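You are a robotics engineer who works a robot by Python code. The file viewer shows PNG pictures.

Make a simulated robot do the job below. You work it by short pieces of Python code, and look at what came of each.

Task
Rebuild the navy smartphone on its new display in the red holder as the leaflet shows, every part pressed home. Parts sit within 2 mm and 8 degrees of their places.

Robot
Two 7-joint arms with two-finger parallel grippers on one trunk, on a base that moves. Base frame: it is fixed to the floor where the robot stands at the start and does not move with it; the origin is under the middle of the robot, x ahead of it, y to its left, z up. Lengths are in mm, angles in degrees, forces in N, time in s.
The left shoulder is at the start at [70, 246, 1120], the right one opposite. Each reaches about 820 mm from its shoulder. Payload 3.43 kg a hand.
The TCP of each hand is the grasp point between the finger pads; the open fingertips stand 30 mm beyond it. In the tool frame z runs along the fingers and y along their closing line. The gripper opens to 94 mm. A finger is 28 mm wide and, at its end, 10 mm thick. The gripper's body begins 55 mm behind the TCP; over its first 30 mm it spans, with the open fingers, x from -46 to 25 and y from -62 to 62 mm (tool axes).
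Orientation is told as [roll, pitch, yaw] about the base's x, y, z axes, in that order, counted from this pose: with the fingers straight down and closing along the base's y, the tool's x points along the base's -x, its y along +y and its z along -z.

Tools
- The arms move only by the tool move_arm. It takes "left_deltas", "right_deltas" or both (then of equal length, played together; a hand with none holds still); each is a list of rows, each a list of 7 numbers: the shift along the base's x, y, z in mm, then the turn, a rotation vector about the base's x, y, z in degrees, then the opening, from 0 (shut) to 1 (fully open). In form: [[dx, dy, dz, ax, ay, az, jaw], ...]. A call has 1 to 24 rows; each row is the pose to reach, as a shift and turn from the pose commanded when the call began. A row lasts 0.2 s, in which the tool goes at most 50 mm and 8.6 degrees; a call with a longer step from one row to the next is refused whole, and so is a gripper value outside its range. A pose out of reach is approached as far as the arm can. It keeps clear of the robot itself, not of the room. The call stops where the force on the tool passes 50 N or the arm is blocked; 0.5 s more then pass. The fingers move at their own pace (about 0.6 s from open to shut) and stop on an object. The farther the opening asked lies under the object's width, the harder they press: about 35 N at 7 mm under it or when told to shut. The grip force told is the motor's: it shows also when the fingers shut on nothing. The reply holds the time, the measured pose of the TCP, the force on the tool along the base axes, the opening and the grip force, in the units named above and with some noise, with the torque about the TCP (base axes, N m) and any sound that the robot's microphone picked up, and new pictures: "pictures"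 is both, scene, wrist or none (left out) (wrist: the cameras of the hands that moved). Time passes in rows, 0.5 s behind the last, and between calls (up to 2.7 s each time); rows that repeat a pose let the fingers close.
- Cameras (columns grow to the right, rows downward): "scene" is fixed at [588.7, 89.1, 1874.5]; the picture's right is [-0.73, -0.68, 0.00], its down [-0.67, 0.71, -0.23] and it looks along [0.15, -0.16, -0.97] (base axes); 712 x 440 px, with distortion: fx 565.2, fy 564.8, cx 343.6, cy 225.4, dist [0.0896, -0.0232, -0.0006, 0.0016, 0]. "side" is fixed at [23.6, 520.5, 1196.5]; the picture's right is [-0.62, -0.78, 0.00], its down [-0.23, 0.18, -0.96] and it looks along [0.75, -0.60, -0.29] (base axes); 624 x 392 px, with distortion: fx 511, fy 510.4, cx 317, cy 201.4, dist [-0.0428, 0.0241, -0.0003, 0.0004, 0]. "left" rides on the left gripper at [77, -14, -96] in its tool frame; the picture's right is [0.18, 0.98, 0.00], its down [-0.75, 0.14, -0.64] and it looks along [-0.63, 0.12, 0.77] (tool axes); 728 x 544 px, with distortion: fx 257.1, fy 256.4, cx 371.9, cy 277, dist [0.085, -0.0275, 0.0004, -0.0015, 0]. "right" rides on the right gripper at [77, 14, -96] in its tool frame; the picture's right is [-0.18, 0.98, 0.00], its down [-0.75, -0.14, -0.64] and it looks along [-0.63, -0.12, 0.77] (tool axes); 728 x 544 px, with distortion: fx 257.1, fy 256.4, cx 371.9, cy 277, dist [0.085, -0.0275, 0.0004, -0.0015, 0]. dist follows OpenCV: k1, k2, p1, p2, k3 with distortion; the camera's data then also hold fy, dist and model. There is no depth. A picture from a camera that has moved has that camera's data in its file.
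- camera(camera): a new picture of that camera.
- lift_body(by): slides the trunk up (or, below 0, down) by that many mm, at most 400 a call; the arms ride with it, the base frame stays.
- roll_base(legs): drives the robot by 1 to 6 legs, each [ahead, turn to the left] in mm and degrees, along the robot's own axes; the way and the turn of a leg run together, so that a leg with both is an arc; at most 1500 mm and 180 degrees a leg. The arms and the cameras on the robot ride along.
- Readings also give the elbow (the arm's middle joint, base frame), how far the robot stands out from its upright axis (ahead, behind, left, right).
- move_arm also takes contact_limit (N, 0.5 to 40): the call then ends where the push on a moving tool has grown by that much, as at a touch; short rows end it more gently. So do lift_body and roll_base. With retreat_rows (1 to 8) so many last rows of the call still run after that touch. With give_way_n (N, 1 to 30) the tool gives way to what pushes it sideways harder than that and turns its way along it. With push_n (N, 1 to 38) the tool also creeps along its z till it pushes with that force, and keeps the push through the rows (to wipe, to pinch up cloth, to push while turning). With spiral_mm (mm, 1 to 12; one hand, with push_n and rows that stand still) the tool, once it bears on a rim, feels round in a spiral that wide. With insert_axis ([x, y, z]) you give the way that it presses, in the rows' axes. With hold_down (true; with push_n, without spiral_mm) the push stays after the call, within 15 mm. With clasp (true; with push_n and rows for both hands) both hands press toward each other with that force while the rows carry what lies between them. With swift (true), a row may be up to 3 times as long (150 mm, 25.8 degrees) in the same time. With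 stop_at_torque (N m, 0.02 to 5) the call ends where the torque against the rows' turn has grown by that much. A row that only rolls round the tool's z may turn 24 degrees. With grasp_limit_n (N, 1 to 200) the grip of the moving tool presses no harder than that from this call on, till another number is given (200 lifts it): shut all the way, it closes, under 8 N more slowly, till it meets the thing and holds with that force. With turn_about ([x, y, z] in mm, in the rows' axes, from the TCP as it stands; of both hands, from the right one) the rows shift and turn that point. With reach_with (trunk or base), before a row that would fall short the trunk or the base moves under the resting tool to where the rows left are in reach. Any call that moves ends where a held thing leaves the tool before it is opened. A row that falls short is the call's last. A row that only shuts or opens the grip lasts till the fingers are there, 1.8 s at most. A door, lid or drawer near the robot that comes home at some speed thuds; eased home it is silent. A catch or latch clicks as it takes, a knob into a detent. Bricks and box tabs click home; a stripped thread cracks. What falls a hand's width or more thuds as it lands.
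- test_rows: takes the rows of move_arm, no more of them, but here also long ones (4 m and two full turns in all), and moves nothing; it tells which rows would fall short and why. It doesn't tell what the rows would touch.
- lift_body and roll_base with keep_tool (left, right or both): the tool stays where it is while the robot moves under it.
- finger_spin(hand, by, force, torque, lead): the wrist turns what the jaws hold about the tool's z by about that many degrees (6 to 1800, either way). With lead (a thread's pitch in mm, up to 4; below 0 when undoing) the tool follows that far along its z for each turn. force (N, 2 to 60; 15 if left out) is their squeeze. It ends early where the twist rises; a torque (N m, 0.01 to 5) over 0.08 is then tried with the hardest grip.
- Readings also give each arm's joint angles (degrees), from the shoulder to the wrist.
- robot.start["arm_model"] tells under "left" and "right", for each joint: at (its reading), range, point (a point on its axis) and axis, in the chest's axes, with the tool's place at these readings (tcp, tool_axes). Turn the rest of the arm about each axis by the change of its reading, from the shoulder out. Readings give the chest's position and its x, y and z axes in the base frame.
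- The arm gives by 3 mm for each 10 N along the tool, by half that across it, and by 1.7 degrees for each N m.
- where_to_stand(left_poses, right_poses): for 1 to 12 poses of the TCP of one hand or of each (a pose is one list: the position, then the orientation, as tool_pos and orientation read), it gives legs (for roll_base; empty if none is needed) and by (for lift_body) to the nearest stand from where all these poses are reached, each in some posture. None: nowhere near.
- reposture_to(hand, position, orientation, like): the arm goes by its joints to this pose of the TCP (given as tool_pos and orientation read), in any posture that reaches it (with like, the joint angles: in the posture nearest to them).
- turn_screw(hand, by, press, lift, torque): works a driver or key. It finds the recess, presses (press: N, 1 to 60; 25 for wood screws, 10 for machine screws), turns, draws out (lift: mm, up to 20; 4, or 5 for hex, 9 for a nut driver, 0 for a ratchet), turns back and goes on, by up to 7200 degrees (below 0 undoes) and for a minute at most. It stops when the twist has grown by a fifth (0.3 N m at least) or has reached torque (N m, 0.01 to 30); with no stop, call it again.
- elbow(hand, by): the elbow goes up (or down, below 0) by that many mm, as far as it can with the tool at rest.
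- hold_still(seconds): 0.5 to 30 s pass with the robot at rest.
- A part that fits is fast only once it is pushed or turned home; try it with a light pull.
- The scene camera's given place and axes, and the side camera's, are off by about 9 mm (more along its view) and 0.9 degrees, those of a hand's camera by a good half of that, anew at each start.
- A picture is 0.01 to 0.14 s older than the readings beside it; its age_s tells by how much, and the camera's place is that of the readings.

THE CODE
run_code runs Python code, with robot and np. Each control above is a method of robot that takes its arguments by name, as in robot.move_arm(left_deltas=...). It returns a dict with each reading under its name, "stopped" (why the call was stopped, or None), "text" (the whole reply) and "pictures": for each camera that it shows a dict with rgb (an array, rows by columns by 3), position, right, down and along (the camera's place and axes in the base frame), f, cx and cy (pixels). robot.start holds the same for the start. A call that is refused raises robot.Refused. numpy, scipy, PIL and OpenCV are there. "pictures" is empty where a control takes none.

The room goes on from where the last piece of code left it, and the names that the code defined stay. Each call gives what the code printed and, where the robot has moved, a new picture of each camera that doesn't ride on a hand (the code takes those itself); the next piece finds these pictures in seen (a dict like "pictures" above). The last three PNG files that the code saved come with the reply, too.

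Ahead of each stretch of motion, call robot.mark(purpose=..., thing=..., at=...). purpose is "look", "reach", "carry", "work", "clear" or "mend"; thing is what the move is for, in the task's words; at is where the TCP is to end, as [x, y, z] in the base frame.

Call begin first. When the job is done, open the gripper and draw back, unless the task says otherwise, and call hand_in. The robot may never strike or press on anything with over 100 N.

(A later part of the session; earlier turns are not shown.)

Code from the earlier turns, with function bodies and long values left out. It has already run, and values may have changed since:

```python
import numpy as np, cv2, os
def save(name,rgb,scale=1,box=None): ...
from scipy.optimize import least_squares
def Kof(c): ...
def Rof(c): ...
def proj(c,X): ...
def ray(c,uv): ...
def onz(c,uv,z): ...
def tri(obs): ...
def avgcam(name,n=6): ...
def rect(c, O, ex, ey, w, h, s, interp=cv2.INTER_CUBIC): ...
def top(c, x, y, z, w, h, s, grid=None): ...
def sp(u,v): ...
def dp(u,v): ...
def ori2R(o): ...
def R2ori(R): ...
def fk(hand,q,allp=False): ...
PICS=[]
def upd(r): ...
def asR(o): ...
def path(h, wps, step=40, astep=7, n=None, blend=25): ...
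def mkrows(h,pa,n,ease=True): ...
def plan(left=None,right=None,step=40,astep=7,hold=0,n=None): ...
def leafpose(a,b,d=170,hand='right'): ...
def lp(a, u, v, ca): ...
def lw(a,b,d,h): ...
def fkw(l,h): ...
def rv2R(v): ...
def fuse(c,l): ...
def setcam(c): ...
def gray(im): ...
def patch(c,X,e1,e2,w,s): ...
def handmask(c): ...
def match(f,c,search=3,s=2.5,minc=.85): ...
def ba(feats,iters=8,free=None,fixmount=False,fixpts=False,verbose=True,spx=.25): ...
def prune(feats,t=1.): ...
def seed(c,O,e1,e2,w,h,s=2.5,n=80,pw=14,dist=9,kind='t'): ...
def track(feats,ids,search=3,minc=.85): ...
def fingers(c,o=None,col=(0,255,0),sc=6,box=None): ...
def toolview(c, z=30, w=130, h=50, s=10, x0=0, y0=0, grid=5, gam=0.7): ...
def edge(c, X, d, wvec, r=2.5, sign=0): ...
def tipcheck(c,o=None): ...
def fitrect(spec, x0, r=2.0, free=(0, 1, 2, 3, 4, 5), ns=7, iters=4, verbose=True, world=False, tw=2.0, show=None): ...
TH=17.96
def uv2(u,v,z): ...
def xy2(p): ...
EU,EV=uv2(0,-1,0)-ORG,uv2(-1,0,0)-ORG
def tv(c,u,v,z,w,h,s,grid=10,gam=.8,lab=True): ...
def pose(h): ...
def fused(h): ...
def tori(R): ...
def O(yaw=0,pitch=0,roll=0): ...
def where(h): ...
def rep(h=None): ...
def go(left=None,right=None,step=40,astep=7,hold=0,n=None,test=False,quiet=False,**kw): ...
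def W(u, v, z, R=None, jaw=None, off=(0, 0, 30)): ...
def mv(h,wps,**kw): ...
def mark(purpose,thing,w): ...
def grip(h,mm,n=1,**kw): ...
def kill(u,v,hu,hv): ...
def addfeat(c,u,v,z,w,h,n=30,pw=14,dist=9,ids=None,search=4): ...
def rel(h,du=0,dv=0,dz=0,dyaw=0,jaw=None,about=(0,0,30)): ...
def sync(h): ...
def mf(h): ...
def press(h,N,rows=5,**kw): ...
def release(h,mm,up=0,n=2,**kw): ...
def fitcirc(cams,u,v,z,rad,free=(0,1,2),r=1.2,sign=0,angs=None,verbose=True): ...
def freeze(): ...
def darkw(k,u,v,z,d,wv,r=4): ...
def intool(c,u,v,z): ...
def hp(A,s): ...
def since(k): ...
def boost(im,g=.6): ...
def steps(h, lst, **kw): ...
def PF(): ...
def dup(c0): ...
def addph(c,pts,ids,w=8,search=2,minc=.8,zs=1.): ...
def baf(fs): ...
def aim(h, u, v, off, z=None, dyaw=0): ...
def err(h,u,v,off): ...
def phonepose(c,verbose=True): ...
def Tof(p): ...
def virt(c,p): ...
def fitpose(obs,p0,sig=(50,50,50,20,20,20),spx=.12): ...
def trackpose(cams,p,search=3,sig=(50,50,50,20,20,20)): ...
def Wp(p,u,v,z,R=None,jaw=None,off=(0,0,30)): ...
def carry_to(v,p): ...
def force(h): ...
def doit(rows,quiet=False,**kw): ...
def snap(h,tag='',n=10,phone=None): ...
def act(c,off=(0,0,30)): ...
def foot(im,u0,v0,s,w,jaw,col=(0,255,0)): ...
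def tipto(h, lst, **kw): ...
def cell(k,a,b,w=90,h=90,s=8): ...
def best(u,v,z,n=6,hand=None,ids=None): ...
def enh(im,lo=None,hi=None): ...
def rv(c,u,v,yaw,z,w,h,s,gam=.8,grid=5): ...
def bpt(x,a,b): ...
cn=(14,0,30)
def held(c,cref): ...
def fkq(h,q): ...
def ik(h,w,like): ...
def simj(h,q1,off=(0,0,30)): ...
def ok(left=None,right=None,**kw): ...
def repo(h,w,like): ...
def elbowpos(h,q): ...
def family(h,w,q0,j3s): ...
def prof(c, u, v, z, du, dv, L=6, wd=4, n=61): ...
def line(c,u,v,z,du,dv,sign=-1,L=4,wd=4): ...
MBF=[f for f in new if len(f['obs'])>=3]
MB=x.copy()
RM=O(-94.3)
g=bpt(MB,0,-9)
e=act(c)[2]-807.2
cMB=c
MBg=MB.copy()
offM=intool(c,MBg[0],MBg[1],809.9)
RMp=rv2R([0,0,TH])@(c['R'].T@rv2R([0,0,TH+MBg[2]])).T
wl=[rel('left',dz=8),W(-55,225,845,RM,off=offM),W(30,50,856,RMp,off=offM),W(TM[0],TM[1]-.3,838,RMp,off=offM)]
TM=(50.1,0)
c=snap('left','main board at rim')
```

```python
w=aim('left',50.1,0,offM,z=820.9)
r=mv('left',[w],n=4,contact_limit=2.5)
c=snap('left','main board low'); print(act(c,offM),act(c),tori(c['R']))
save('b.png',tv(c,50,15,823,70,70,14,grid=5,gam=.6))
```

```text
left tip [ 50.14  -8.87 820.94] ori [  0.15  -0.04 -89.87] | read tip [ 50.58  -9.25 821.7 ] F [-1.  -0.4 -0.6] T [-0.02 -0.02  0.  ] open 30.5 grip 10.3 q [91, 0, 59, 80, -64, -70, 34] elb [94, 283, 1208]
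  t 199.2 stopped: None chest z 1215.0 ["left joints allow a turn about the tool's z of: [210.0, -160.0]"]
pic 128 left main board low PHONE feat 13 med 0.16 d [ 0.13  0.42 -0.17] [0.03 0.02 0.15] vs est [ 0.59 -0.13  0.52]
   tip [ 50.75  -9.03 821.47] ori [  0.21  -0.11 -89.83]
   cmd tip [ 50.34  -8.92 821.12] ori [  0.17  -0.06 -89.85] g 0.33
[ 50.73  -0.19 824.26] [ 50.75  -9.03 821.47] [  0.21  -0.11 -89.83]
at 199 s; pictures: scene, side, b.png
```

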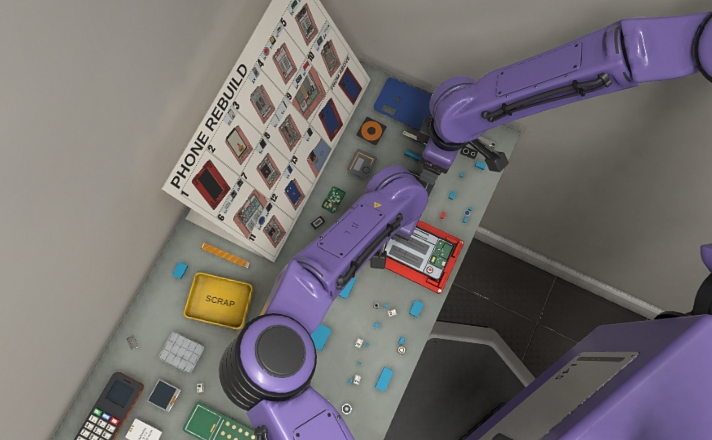

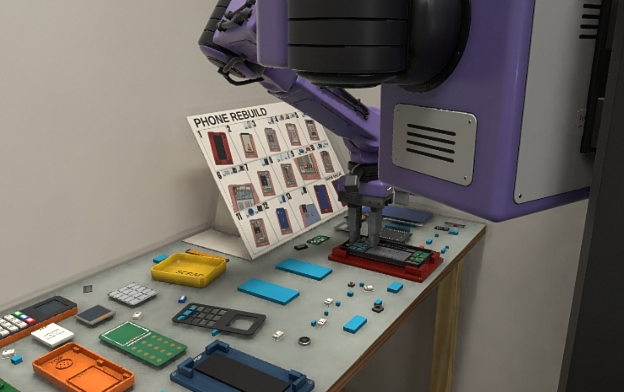

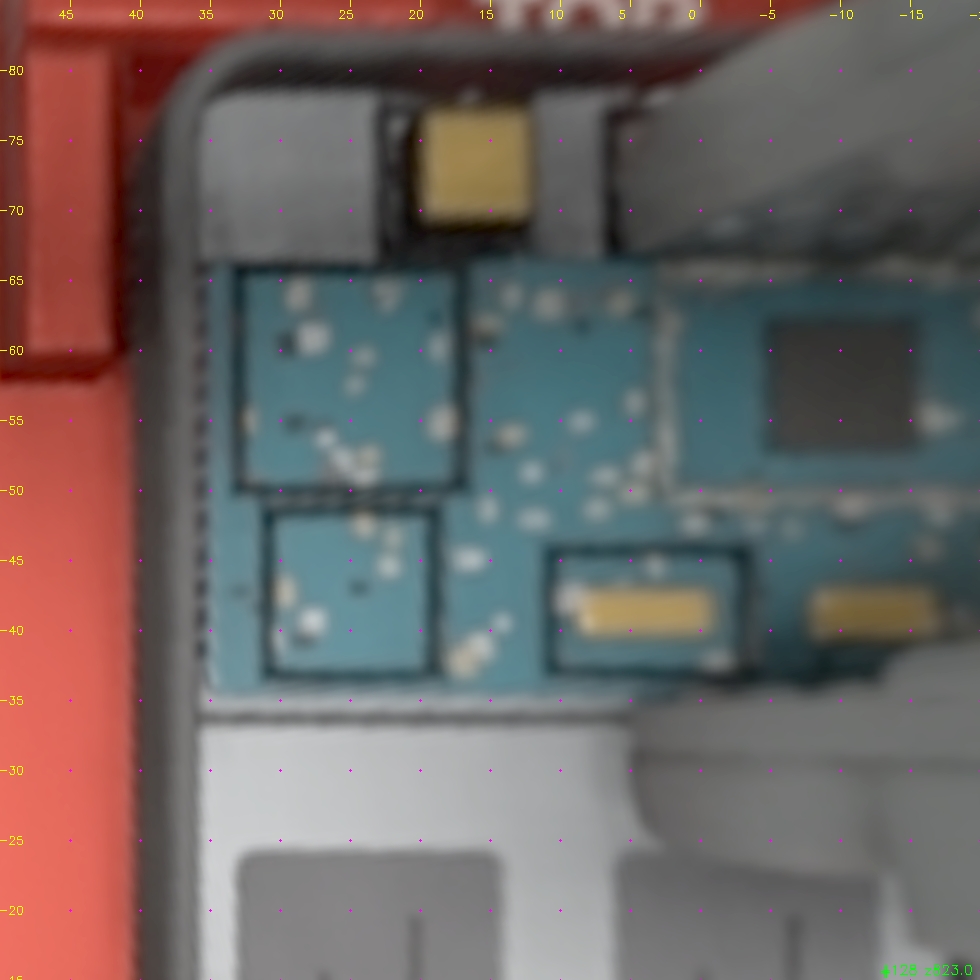

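```python
r=steps('left',[(-.35,.1,-.3,0),(-.35,.1,-.3,0),(-.35,.1,-.3,34),(-.35,.1,-.3,34),(-.35,.1,-.3,34)])
c=snap('left','main board released'); print(act(c,offM),act(c),tori(c['R']))
save('b.png',tv(c,50,0,819.9,90,60,13,grid=5,gam=.6))
```

```text
left tip [ 50.    -8.85 820.8 ] ori [  0.18  -0.06 -89.86] | read tip [ 50.24  -9.44 820.41] F [ 0.5 -0.1  0.7] T [ 0.01 -0.01  0.  ] open 34.5 grip 0.0 q [91, -1, 59, 80, -64, -70, 34] elb [94, 283, 1208]
  t 200.2 stopped: None chest z 1215.0 ["left joints allow a turn about the tool's z of: [210.0, -160.0]"]
pic 129 left main board released PHONE feat 13 med 0.10 d [0.18 0.29 0.16] [0.03 0.02 0.12] vs est [ 0.42 -0.27 -0.12]
   tip [ 50.43  -9.12 820.68] ori [  0.2   -0.07 -89.81]
   cmd tip [ 50.11  -8.92 820.77] ori [  0.18  -0.07 -89.85] g 0.26
[ 50.42  -0.28 823.47] [ 50.43  -9.12 820.68] [  0.2   -0.07 -89.81]
at 200 s; pictures: scene, side, b.png
```

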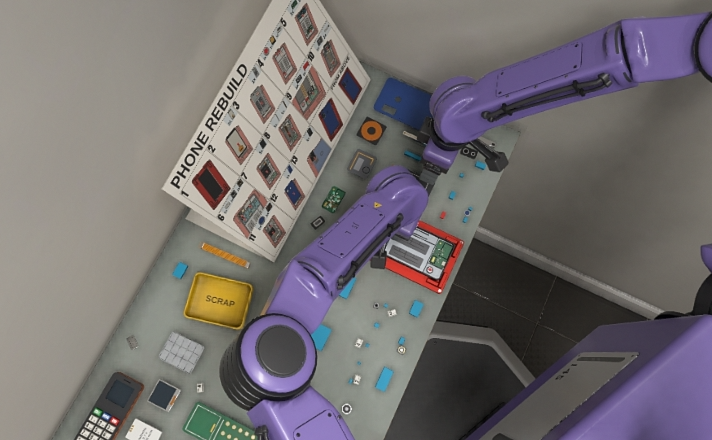

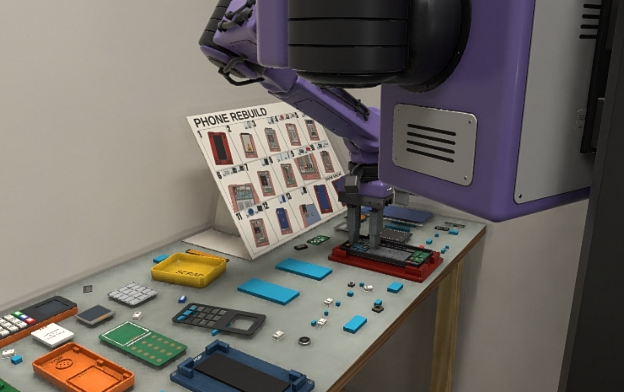

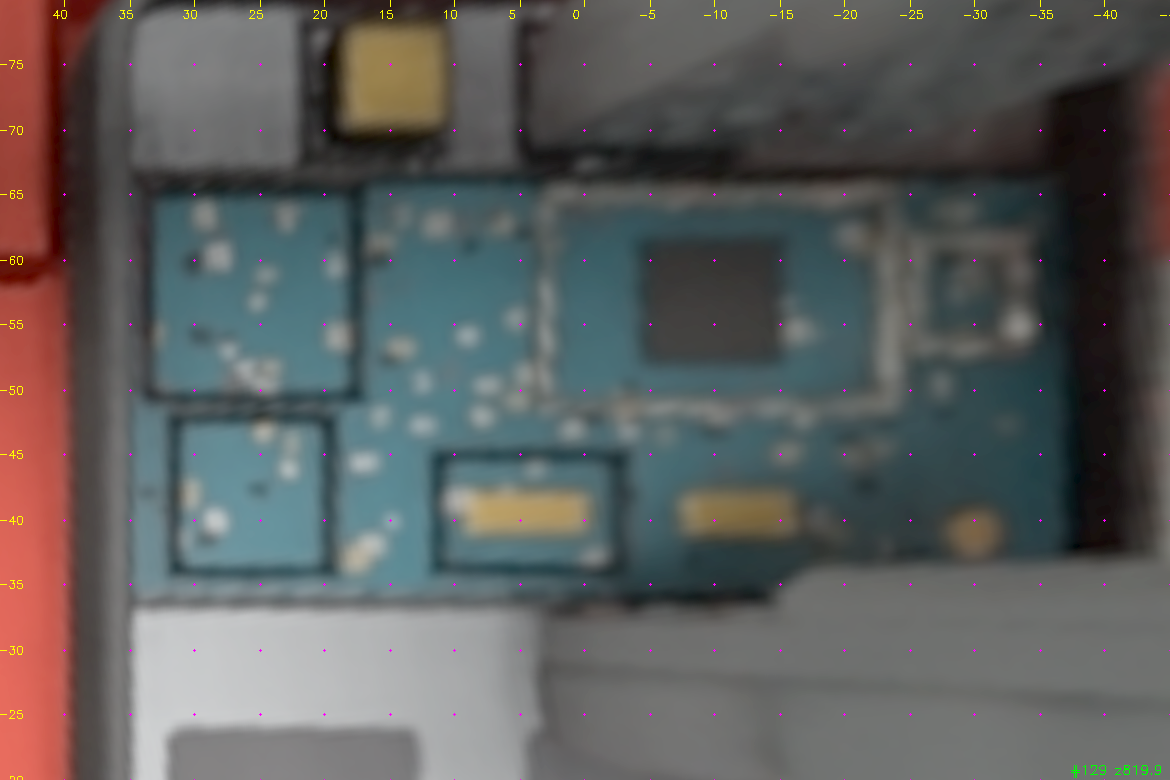

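```python
def vcam(c,R,t):
    v=dict(c); v['position']=R.T@(c['position']-t)
    for k in('right','down','along'): v[k]=R.T@c[k]
    if 'P' in c: v['P']=R.T@(c['P']-t); v['R']=R.T@c['R']
    return v
def partpose(cams,feats,src,dst,search=2.5,sig=(3,3,3,3,3,3)):
    # src,dst: (u,v,z,yaw) of the part's reference point before / about now; gives the fitted dst pose
    C0=uv2(*src[:3]); p=np.zeros(6)
    def T(p):
        R=rv2R(p[3]*EU+p[4]*EV+[0,0,p[5]])@rv2R([0,0,dst[3]-src[3]]); return R,uv2(dst[0]+p[0],dst[1]+p[1],dst[2]+p[2])-R@C0
    for it in range(3):
        R,t=T(p); obs=[]
        for c in cams:
            v=vcam(c,R,t)
            for f in feats:
                m=match(f,v,search if it==0 else 1.2,minc=.8)
                if m is not None: obs.append((c,f['X'],m))
        def fn(q):
            R,t=T(q); return np.r_[np.concatenate([proj(c,R@X+t)[0]-m for c,X,m in obs])/.2,q/np.array(sig)]
        s=least_squares(fn,p,loss='soft_l1'); p=s.x
    out=np.r_[np.array(dst[:3])+p[:3],p[3],p[4],dst[3]+p[5]]
    print('part u %.2f v %.2f z %.2f tiltU %.2f tiltV %.2f yaw %.2f'%tuple(out),'n',len(obs),'rms px %.2f'%(np.std(s.fun[:-6])*.2)); return out
MBsrc=(MBg[0],MBg[1],809.9,MBg[2])
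partpose([c],MBF,MBsrc,(50.2,-.2,819.9,0))
b=(50.1,-2)
mark('work','main board',W(*b,814,pose('left')[1]))
r=tipto('left',[(50.1,-8.9,824.5,34),(50.1,-6,826.5,20),(*b,826,4),(*b,825,0),(*b,823,0),(*b,820.5,0),(*b,818,0),(*b,815.5,0),(*b,813.5,0),(*b,813.5,0),(*b,813.5,0)]); print(mf('left'))
c=snap('left','main board pressed'); print(act(c),tori(c['R']))
partpose([c],MBF,MBsrc,(50.2,-.2,819.9,0))
save('b.png',tv(c,50,0,819.9,90,60,13,grid=5,gam=.6))
```

```text
part u 49.87 v 0.86 z 822.08 tiltU -0.43 tiltV 0.07 yaw -0.20 n 14 rms px 0.06
left tip [ 50.04  -1.99 813.53] ori [  0.18  -0.07 -89.85] | read tip [ 47.53  -1.2  820.98] F [-4.   2.2 17. ] T [0.15 0.09 0.01] open 0.0 grip 3.4 q [92, 0, 58, 82, -64, -69, 34] elb [94, 286, 1209]
  t 202.9 stopped: None chest z 1215.7 ["left joints allow a turn about the tool's z of: [210.0, -160.0]", 'heard: snap']
[-3.91  2.49 17.31]
pic 130 left main board pressed PHONE feat 15 med 0.17 d [ 0.05  0.07 -0.26] [ 0.04 -0.    0.06] vs est [-2.43  0.52  7.03]
   tip [ 47.53  -1.46 820.55] ori [  0.02  -0.06 -89.73]
   cmd tip [ 49.96  -1.98 813.55] ori [  0.18  -0.07 -89.85] g 0.05
[ 47.53  -1.46 820.55] [  0.02  -0.06 -89.73]
part u 50.24 v 0.40 z 820.92 tiltU 0.10 tiltV 0.94 yaw -0.05 n 5 rms px 0.07
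at 203 s; pictures: scene, side, b.png
```

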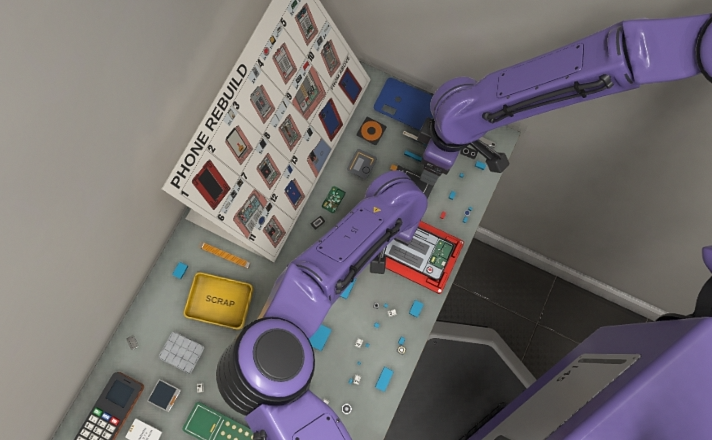

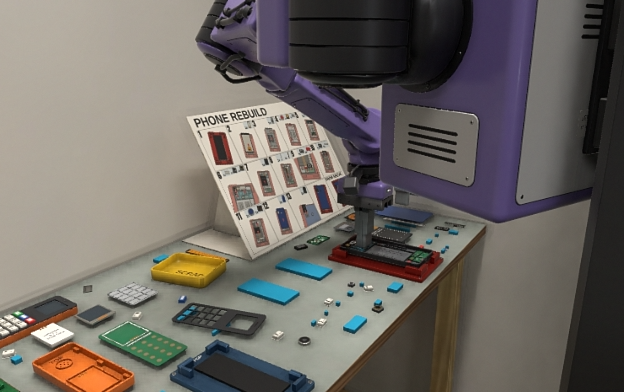

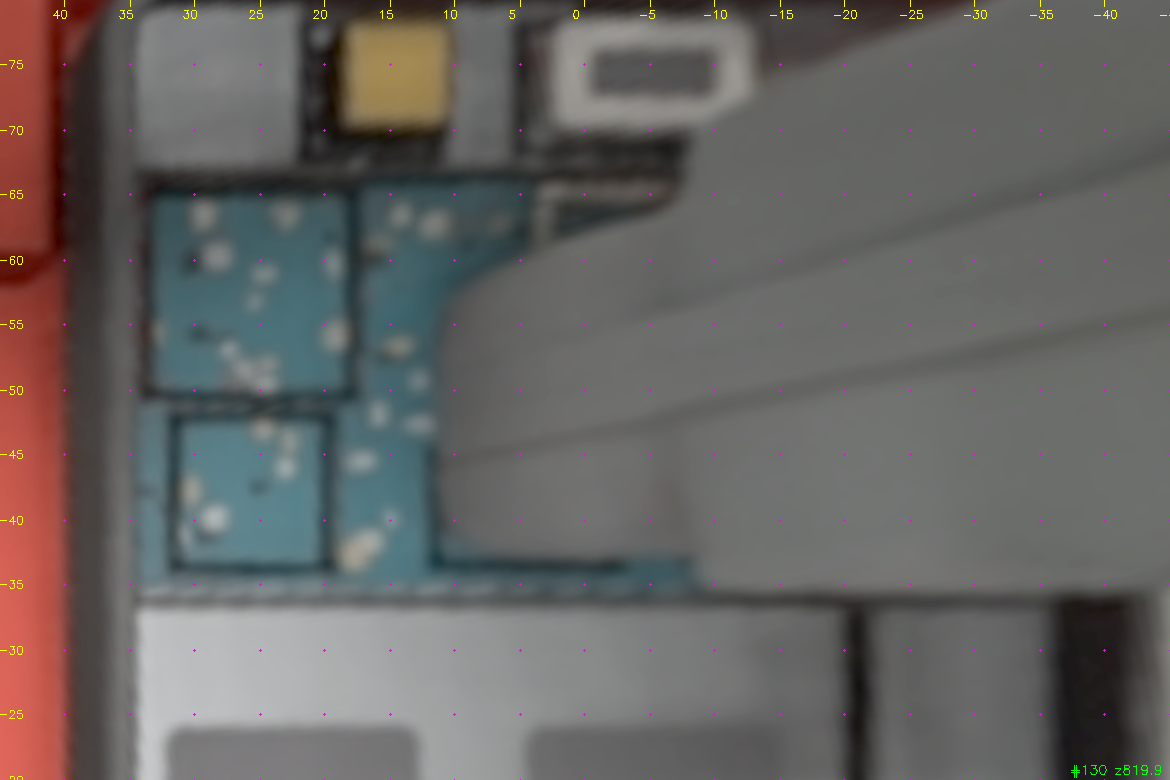

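```python
mark('clear','main board',W(49,-2,850,pose('left')[1]))
r=tipto('left',[(49.3,-1.8,818,0),(49,-1.8,823,0),(49,-1.8,830,5),(49,-1.8,848,24)])
c=snap('left','after main board'); cAM=c
partpose([c],MBF,MBsrc,(50.2,-.2,819.9,0)); partpose([c,PICS[130]],MBF,MBsrc,(50.2,-.2,819.9,0))
c2=snap('right','side look',phone=True); partpose([c,c2],MBF,MBsrc,(50.2,-.2,819.9,0))
save('b.png',np.vstack([tv(k,50,0,819.9,90,44,12,grid=5,gam=.6) for k in (c,c2)]))
save('a.png',np.hstack([tv(PICS[k],373,381,802.4,40,40,14,grid=5) for k in (108,110,114)]))
```

```text
left tip [ 49.01  -1.82 848.03] ori [  0.18  -0.05 -89.85] | read tip [ 49.26  -2.34 848.74] F [0.7 0.2 0. ] T [ 0.   -0.03  0.  ] open 23.9 grip 0.0 q [96, 2, 60, 85, -61, -72, 36] elb [98, 290, 1229]
  t 204.3 stopped: None chest z 1213.5 ["left joints allow a turn about the tool's z of: [210.0, -160.0]"]
pic 131 left after main board PHONE feat 14 med 0.25 d [-0.05  1.38 -0.74] [ 0.02 -0.    0.12] vs est [ 0.38  0.65 -0.06]
   tip [ 49.37  -1.1  847.97] ori [  0.14   0.08 -89.72]
   cmd tip [ 49.11  -1.62 848.01] ori [  0.17  -0.01 -89.81] g 0.28
part u 50.17 v 0.65 z 821.37 tiltU -0.38 tiltV 0.19 yaw -0.11 n 13 rms px 0.05
part u 50.23 v 0.44 z 820.95 tiltU -0.15 tiltV 0.68 yaw -0.08 n 18 rms px 0.07
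pic 132 right side look PHONE feat 19 med 0.08 d [-0.36  0.36 -0.66] [-0.01 -0.01  0.01] vs est [ 0.01  0.44 -0.1 ]
   tip [  19.56 -149.19  880.01] ori [0.19 0.02 0.26]
   cmd tip [  19.56 -149.33  880.03] ori [0.11 0.02 0.15] g 0.78
part u 50.18 v 0.35 z 820.67 tiltU -0.24 tiltV 0.42 yaw -0.26 n 18 rms px 0.13
at 204 s; pictures: scene, side, b.png, a.png
```

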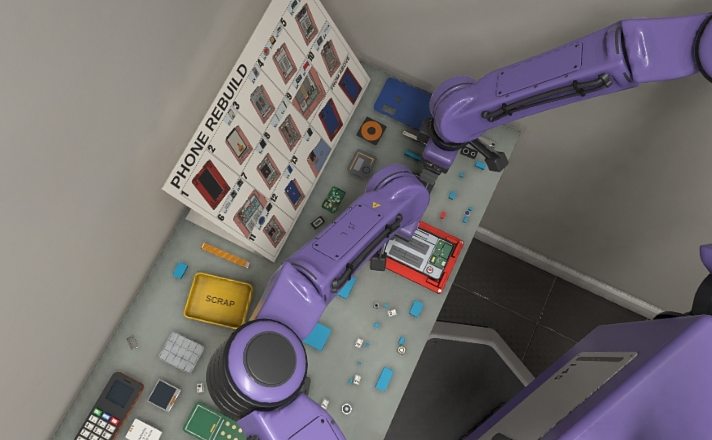

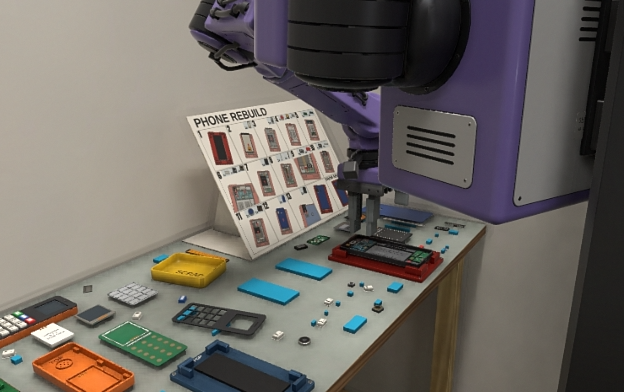

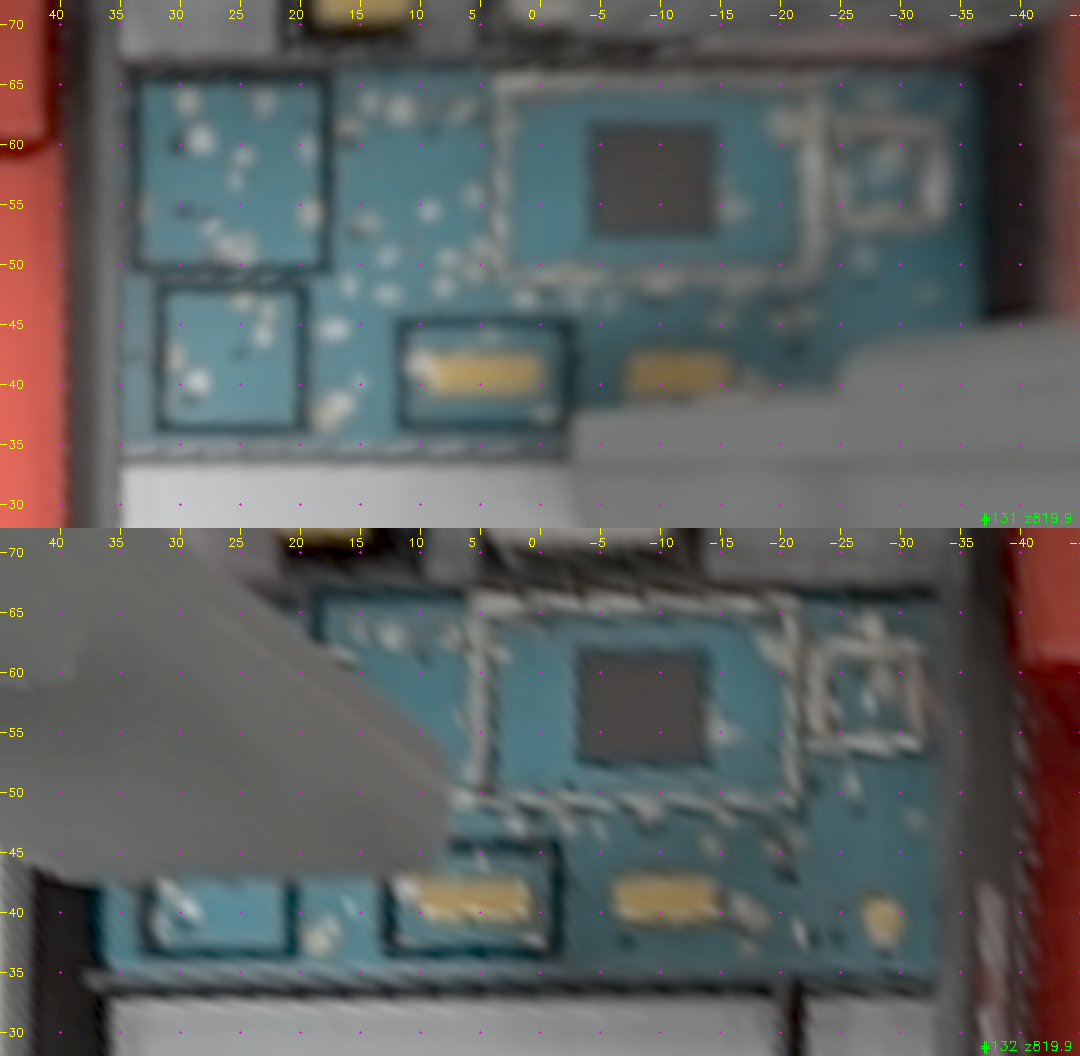

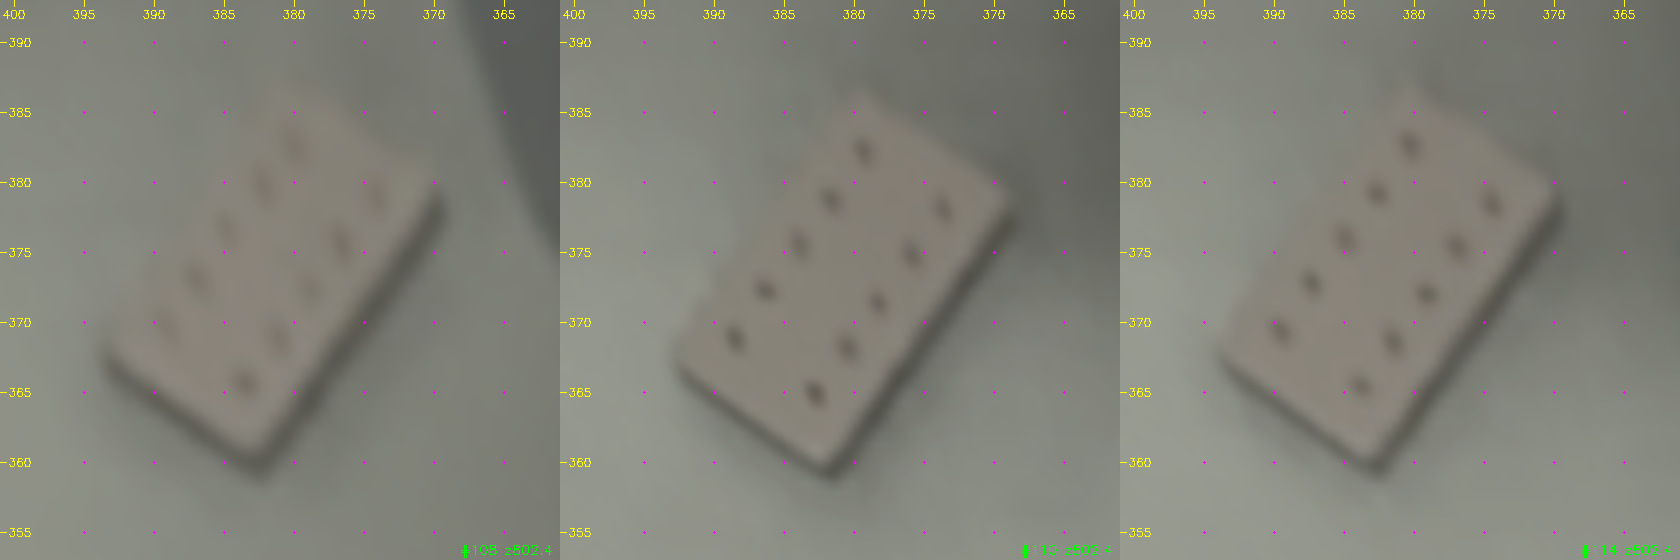

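```python
SC=np.array([373.6,381.4,-34.5,11.35,6.6,802.7])
RC=O(-34.5,-32)
def wallgap(w):
    P,R=w[0],w[1]; pts=np.array([[x,y,z] for x in(-46,25) for y in(-62,62) for z in(-55,-85)]); return xy2(P+pts@R.T)[:,0].max().round(1)
g=bpt(SC,-2.5,0); g0=bpt(SC,-14,0)
print(wallgap(W(*g,800,RC,off=cn)))
wl=[W(70,130,880,O(-75,-8),24),W(215,330,880,O(-45,-26),24),W(*g0,822,RC,24,off=cn)]
print(ok(left=wl),ok(left=wl+[W(*g,799,RC,20,off=cn)]))
if ok(left=wl):
    mark('reach','shield can',W(*g,800,RC,off=cn))
    r=go(left=wl)
    c=snap('left','over can'); print(act(c,cn))
    save('a.png',rv(c,*SC[:3],802.7,44,44,18)); save('b.png',c['rgb'],1.5)
```

```text
411.5
True True
left tip [371.7  382.94 829.67] ori [  0.05 -32.02 -34.54] | read tip [371.75 383.1  829.78] F [ 0.5 -0.5 -0.1] T [-0.01  0.03  0.02] open 23.9 grip 0.0 q [106, 68, 36, 93, -97, -23, 32] elb [72, 614, 1224]
  t 208.0 stopped: None chest z 1215.1 ["left joints allow a turn about the tool's z of: [280.0, -140.0]"]
pic 133 FEW FEATURES 0
   tip [371.69 382.9  829.91] ori [  0.38 -32.12 -34.84]
   cmd tip [371.63 382.87 829.88] ori [  0.15 -32.05 -34.63] g 0.97
[361.96 389.67 822.46]
at 208 s; pictures: scene, side, a.png, b.png
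```

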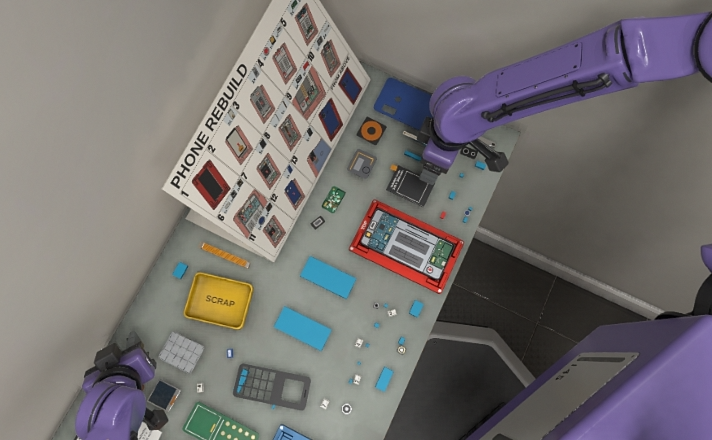

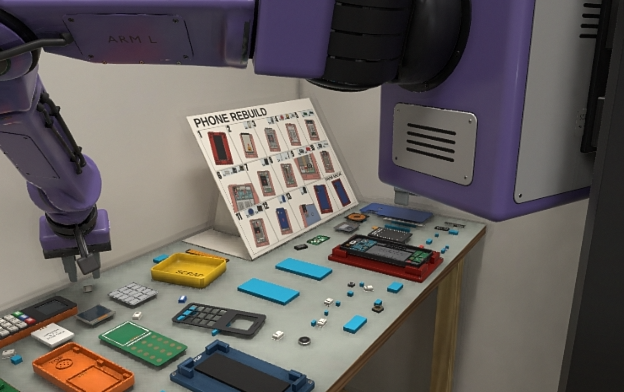

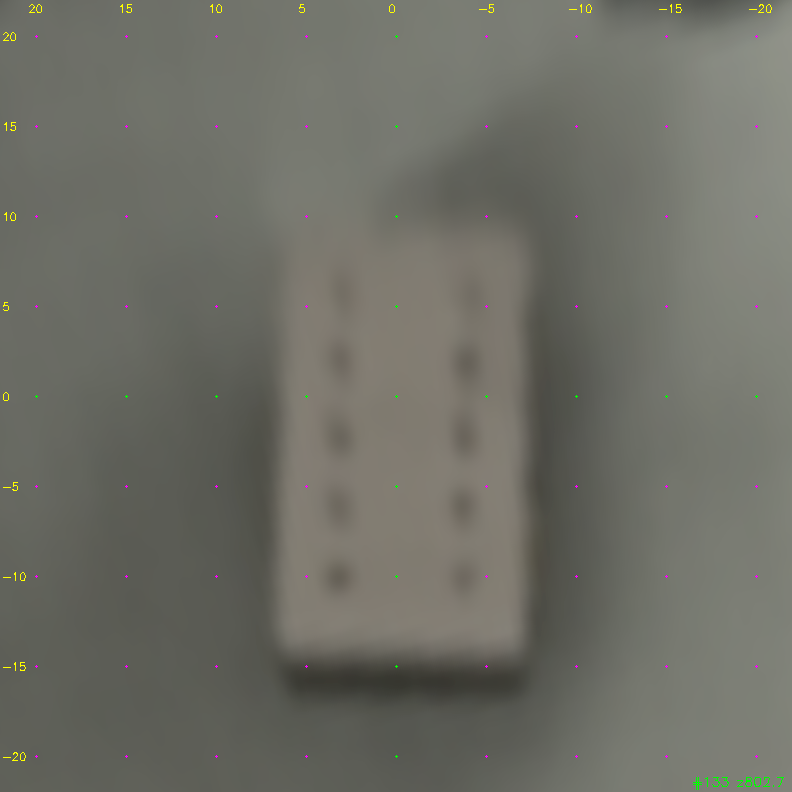

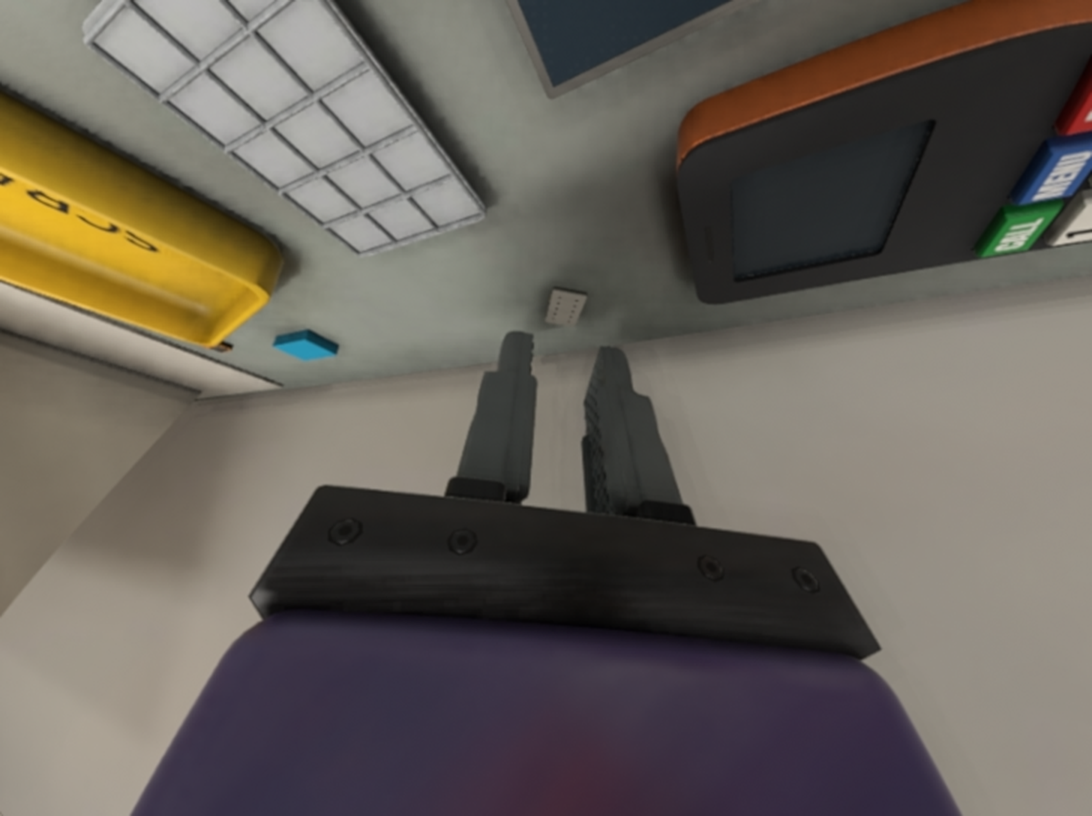

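```python
g=bpt(SC,-3.5,-.35); g1=bpt(SC,-5,-.35)
RC=O(-34.8,-32)
r=mv('left',[W(*g1,806,RC,21,off=cn),W(*g,798,RC,20,off=cn)],n=9,contact_limit=2)
c=snap('left','around can'); print(act(c,cn))
save('a.png',rv(c,*SC[:3],802.7,44,44,18)); save('b.png',c['rgb'],4,(290,170,470,300))
```

```text
left tip [379.78 376.4  807.72] ori [ -0.08 -32.01 -34.73] | read tip [379.77 376.4  807.72] F [-0.1 -0.3  0.6] T [0.01 0.01 0.  ] open 25.4 grip 0.4 q [101, 63, 36, 87, -94, -18, 30] elb [90, 591, 1221]
  t 210.5 stopped: stopped in row 9 (left hand): the force on the tool changed by as much as was asked; the commanded pose now lies on the row's line, as far along as the tool got chest z 1215.1 ["left joints allow a turn about the tool's z of: [280.0, -140.0]", "stopped in row 9 (left hand): the force on the tool changed by as much as was asked; the commanded pose now lies on the row's line, as far along as the tool got"]
pic 134 FEW FEATURES 0
   tip [379.78 376.35 807.73] ori [ -0.11 -32.02 -34.73]
   cmd tip [379.78 376.36 807.72] ori [ -0.09 -32.01 -34.73] g 0.90
[370.03 383.12 800.3 ]
at 210 s; pictures: scene, side, a.png, b.png
```

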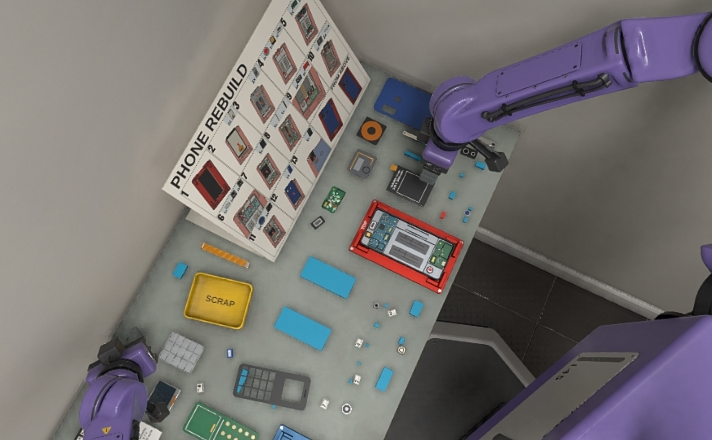

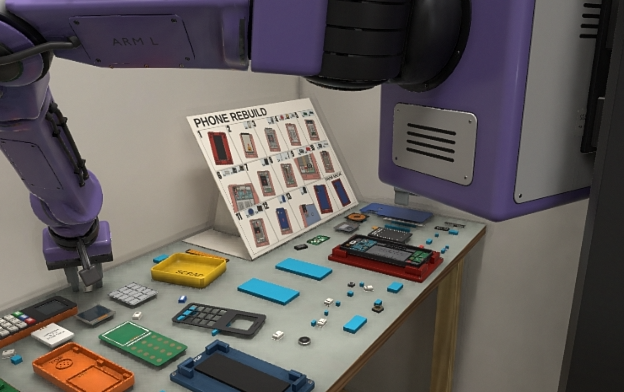

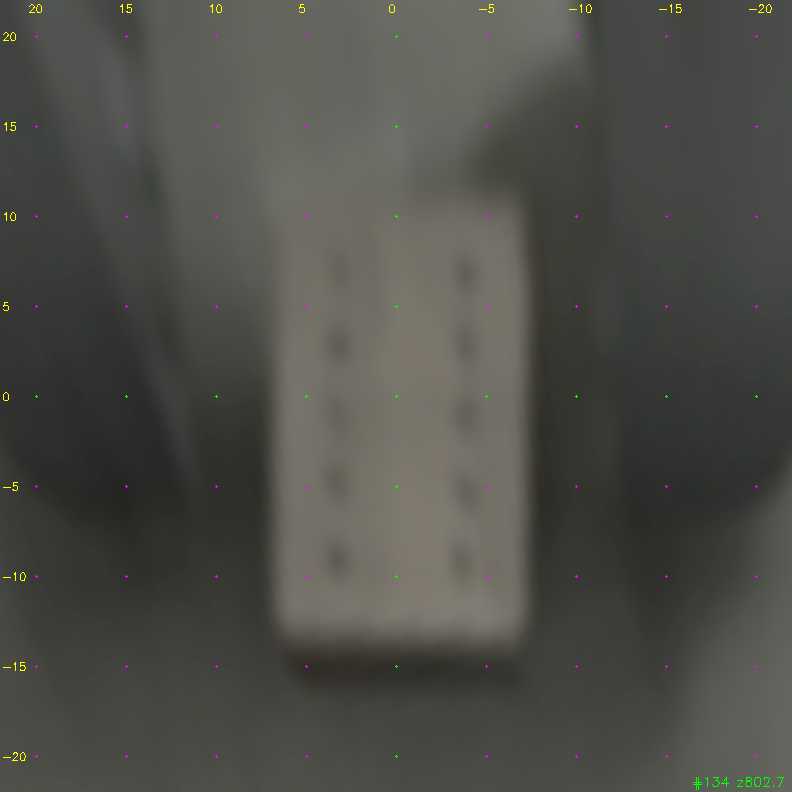

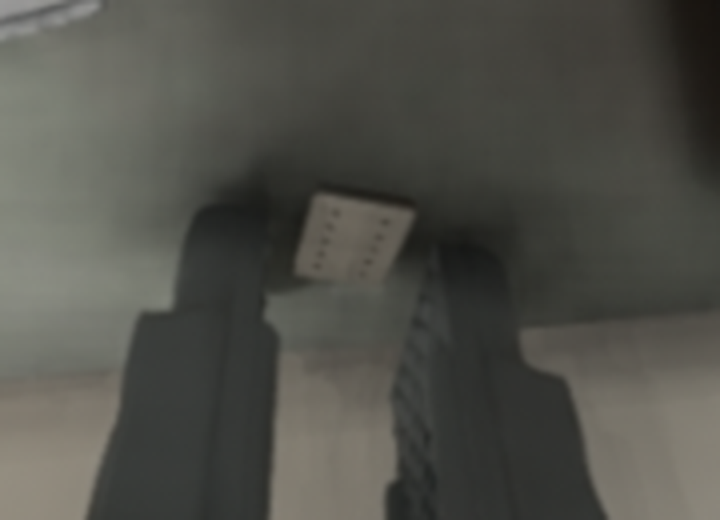

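```python
r=steps('left',[(0,0,-.3,16),(0,0,-.3,0),(0,0,-.3,0),(0,0,-.3,0),(0,0,-.3,0)],grasp_limit_n=12); print(mf('left'))
c=snap('left','can gripped'); print(act(c,cn)); cSC=c
save('a.png',rv(c,*SC[:3],802.7,44,44,18)); save('b.png',c['rgb'],4,(290,170,470,300))
```

```text
left tip [379.73 376.39 807.43] ori [ -0.08 -32.   -34.74] | read tip [379.16 376.66 807.53] F [-0.1  0.1  0.3] T [0.01 0.05 0.01] open 13.4 grip 10.0 q [101, 63, 36, 88, -94, -18, 30] elb [84, 594, 1221]
  t 212.3 stopped: None chest z 1215.1 ["left joints allow a turn about the tool's z of: [280.0, -140.0]"]
[-0.13 -0.14  0.58]
pic 135 FEW FEATURES 0
   tip [379.19 376.52 807.57] ori [ -0.04 -31.99 -34.79]
   cmd tip [379.47 376.45 807.5 ] ori [ -0.07 -32.   -34.75] g 0.48
[369.44 383.3  800.15]
at 212 s; pictures: scene, side, a.png, b.png
```

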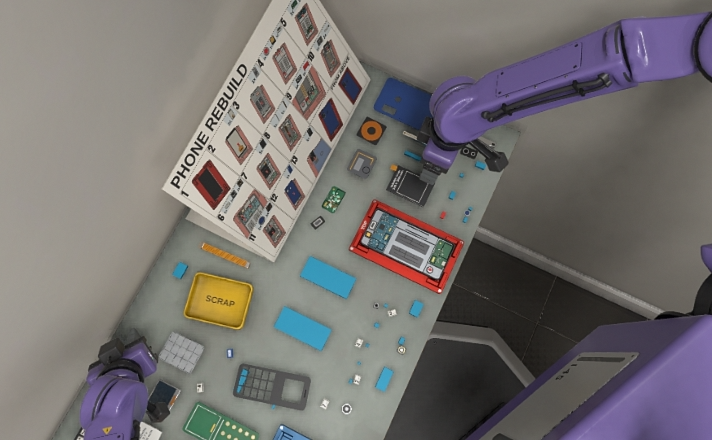

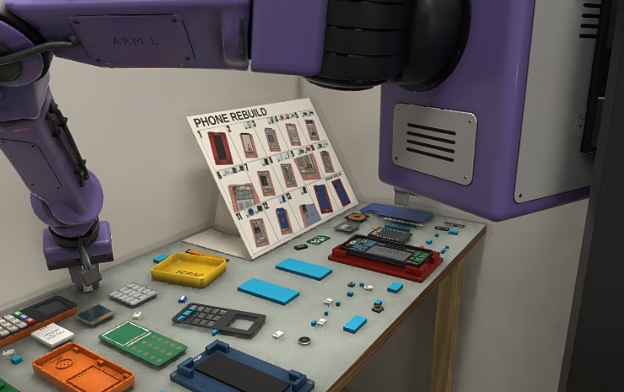

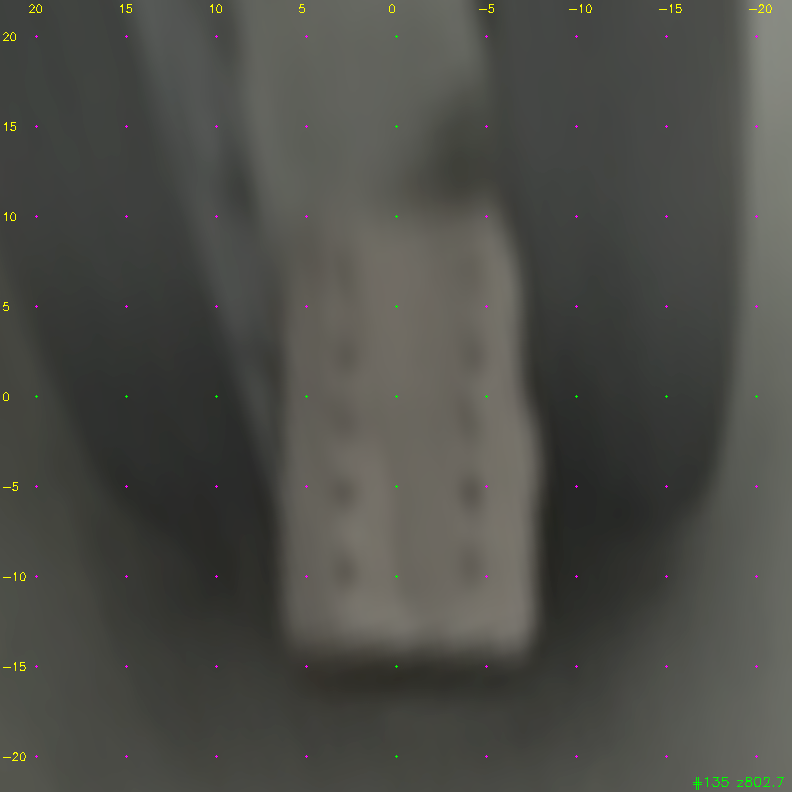

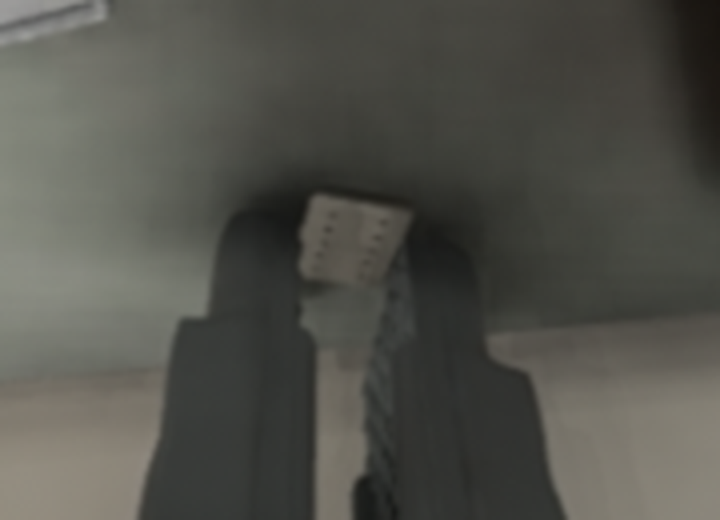

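```python
pts=[(57,-9.3,820.6),(52.6,-4,820.6),(61.6,-14.3,820.6),(52.6,-14.3,820.6),(61.6,-4,820.6),(40.7,4.7,820.6),(40.7,-11,820.6),(40,28.6,820.6),(37.5,17,820.6),(44.3,17,820.6),(63,12,820.6),(60,28.5,820.6),(51.5,25,820.6),(39.2,-29,820.6),(54.5,9,820.6),(50,7,820.6)]
nf=addph(PICS[131],pts,[129,130,131,132],w=7)
for z in (820.6,821.3,822):
    print(z,[ (line(k,57,3.8,z,0,1,sign=1,L=3.6,wd=6)[1],line(k,57,-22,z,0,1,sign=1,L=3.2,wd=4)[1],line(k,49.2,-14,z,1,0,sign=1,L=3.2,wd=8)[0],line(k,64.9,-12,z,1,0,sign=1,L=3,wd=8)[0]) for k in (131,132)])
save('b.png',np.vstack([tv(k,50,0,821.3,80,40,14,grid=5,gam=.7) for k in (131,132)]))
```

```text
added [([57.1, -9.8, 820.6], 3), ([52.4, -4.0, 820.7], 3), ([61.6, -14.3, 820.6], 1), ([52.4, -14.5, 820.7], 3), ([61.6, -4.0, 820.6], 1), ([40.7, 4.7, 820.6], 1), ([40.7, -11.0, 820.6], 1), ([39.9, 28.7, 820.7], 4), ([37.3, 17.0, 820.7], 3), ([44.2, 17.0, 820.7], 2), ([63.0, 12.0, 820.5], 2), ([60.0, 28.3, 820.2], 3), ([51.4, 24.9, 820.5], 3), ([39.2, -29.0, 820.6], 1), ([54.3, 8.9, 820.7], 2), ([49.9, 7.0, 820.7], 2)]
820.6 [(3.42, -22.23, 48.79, 65.04), (4.69, -21.14, 48.96, 65.2)]
821.3 [(3.78, -21.85, 48.75, 64.93), (4.19, -21.7, 48.59, 64.75)]
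822 [(4.14, -21.46, 48.69, 64.8), (3.63, -22.16, 48.51, 64.31)]
at 212 s; pictures: b.png
```

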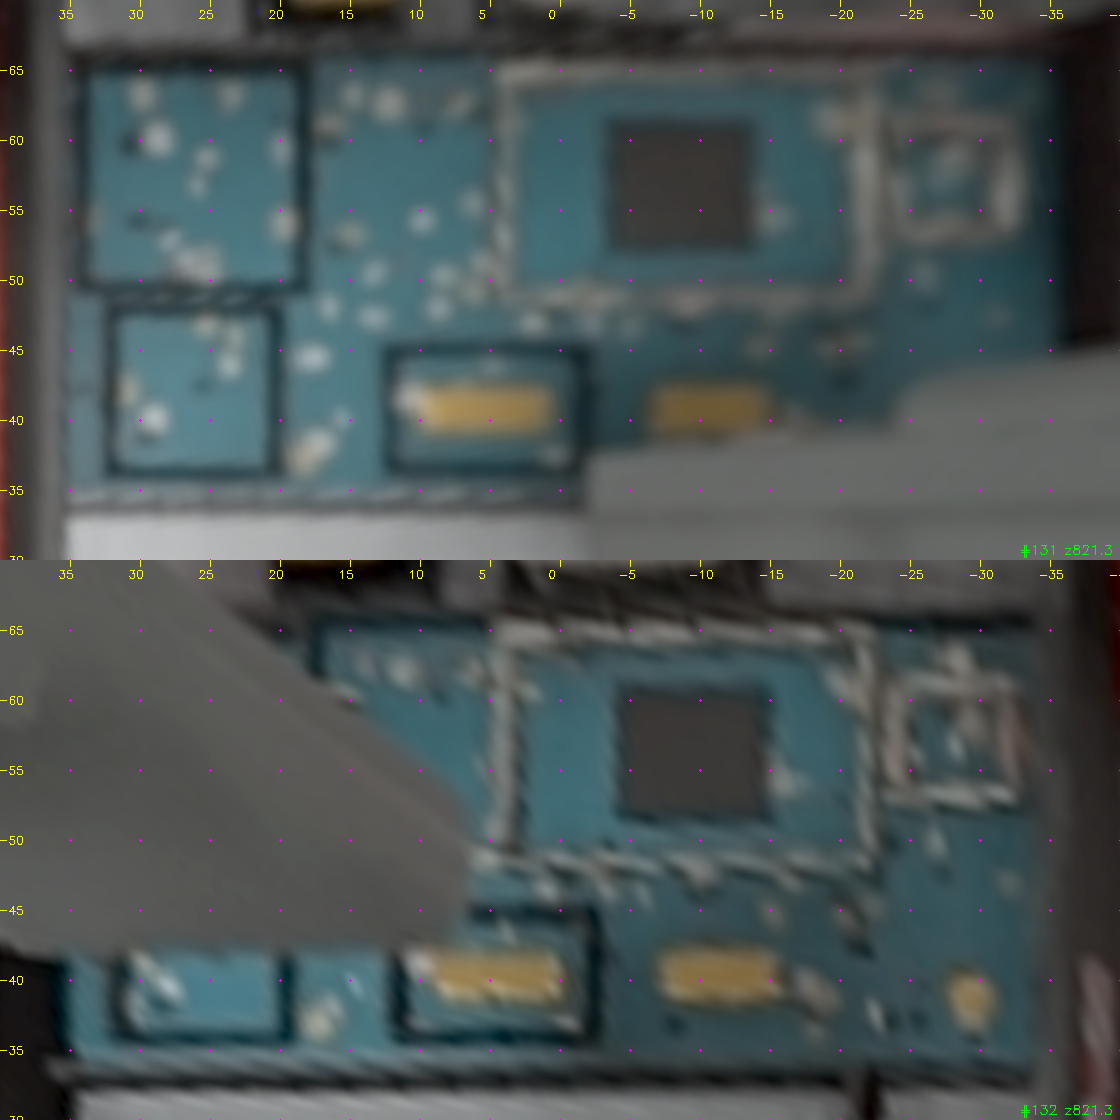

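```python
SCg=SC.copy(); SCg[:2]=bpt(SC,-1.55,-.75); SCg[2]=-34.7
offK=intool(cSC,SCg[0],SCg[1],802.7); print(offK)
RKp=rv2R([0,0,TH-90])@(cSC['R'].T@rv2R([0,0,TH+SCg[2]])).T; print(tori(RKp))
TK=(56.8,-8.9)
wl=[rel('left',du=-2,dz=8),W(335,385,850,O(-38,-32),off=offK),W(150,260,868,O(-62,-32),off=offK),W(65,60,860,RKp,off=offK),W(TK[0],TK[1]+1,834,RKp,off=offK)]
if ok(left=wl,step=36) and ok(left=wl+[W(*TK,820,RKp,off=offK)],step=36):
    mark('carry','shield can',W(*TK,823,RKp,off=offK))
    r=go(left=wl,step=36)
    c=snap('left','can over fence'); print(act(c,offK),tori(c['R']))
    c2=snap('right','side look',phone=True)
    h=held(c,cSC)
    save('a.png',np.hstack([rv(k,*SCg[:3],802.7,30,40,16) for k in (cSC,h)]))
    save('b.png',np.vstack([tv(k,55,0,act(c,offK)[2],80,40,14,grid=5,gam=.7) for k in (c,c2)]))
```

```text
[10.15  0.06 29.4 ]
[ -0.04 -31.99 -90.09]
left tip [ 56.26 -16.94 838.88] ori [ -0.05 -31.99 -90.1 ] | read tip [ 56.03 -17.   838.9 ] F [ 0.7 -0.1 -1.1] T [-0.02 -0.    0.01] open 13.2 grip 10.3 q [94, 17, 53, 102, -111, -30, 48] elb [128, 362, 1225]
  t 216.4 stopped: None chest z 1218.0 ["left joints allow a turn about the tool's z of: [290.0, -140.0]"]
pic 136 left can over fence PHONE feat 18 med 0.24 d [ 0.16 -0.15  0.44] [-0.   -0.03 -0.  ] vs est [ 0.2  -0.23  0.46]
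   tip [ 56.4  -17.2  839.36] ori [ -0.09 -32.07 -90.25]
   cmd tip [ 56.44 -17.17 839.33] ori [ -0.06 -32.02 -90.15] g 0.96
[ 56.5   -8.29 834.48] [ -0.09 -32.07 -90.25]
pic 137 right side look PHONE feat 23 med 0.13 d [-0.22  0.35  0.37] [ 0.02 -0.01  0.03] vs est [-0.2   0.11 -0.18]
   tip [  19.37 -149.17  879.85] ori [ 0.2  -0.01  0.22]
   cmd tip [  19.47 -149.27  879.95] ori [0.14 0.01 0.17] g 0.44
at 216 s; pictures: scene, side, a.png, b.png
```

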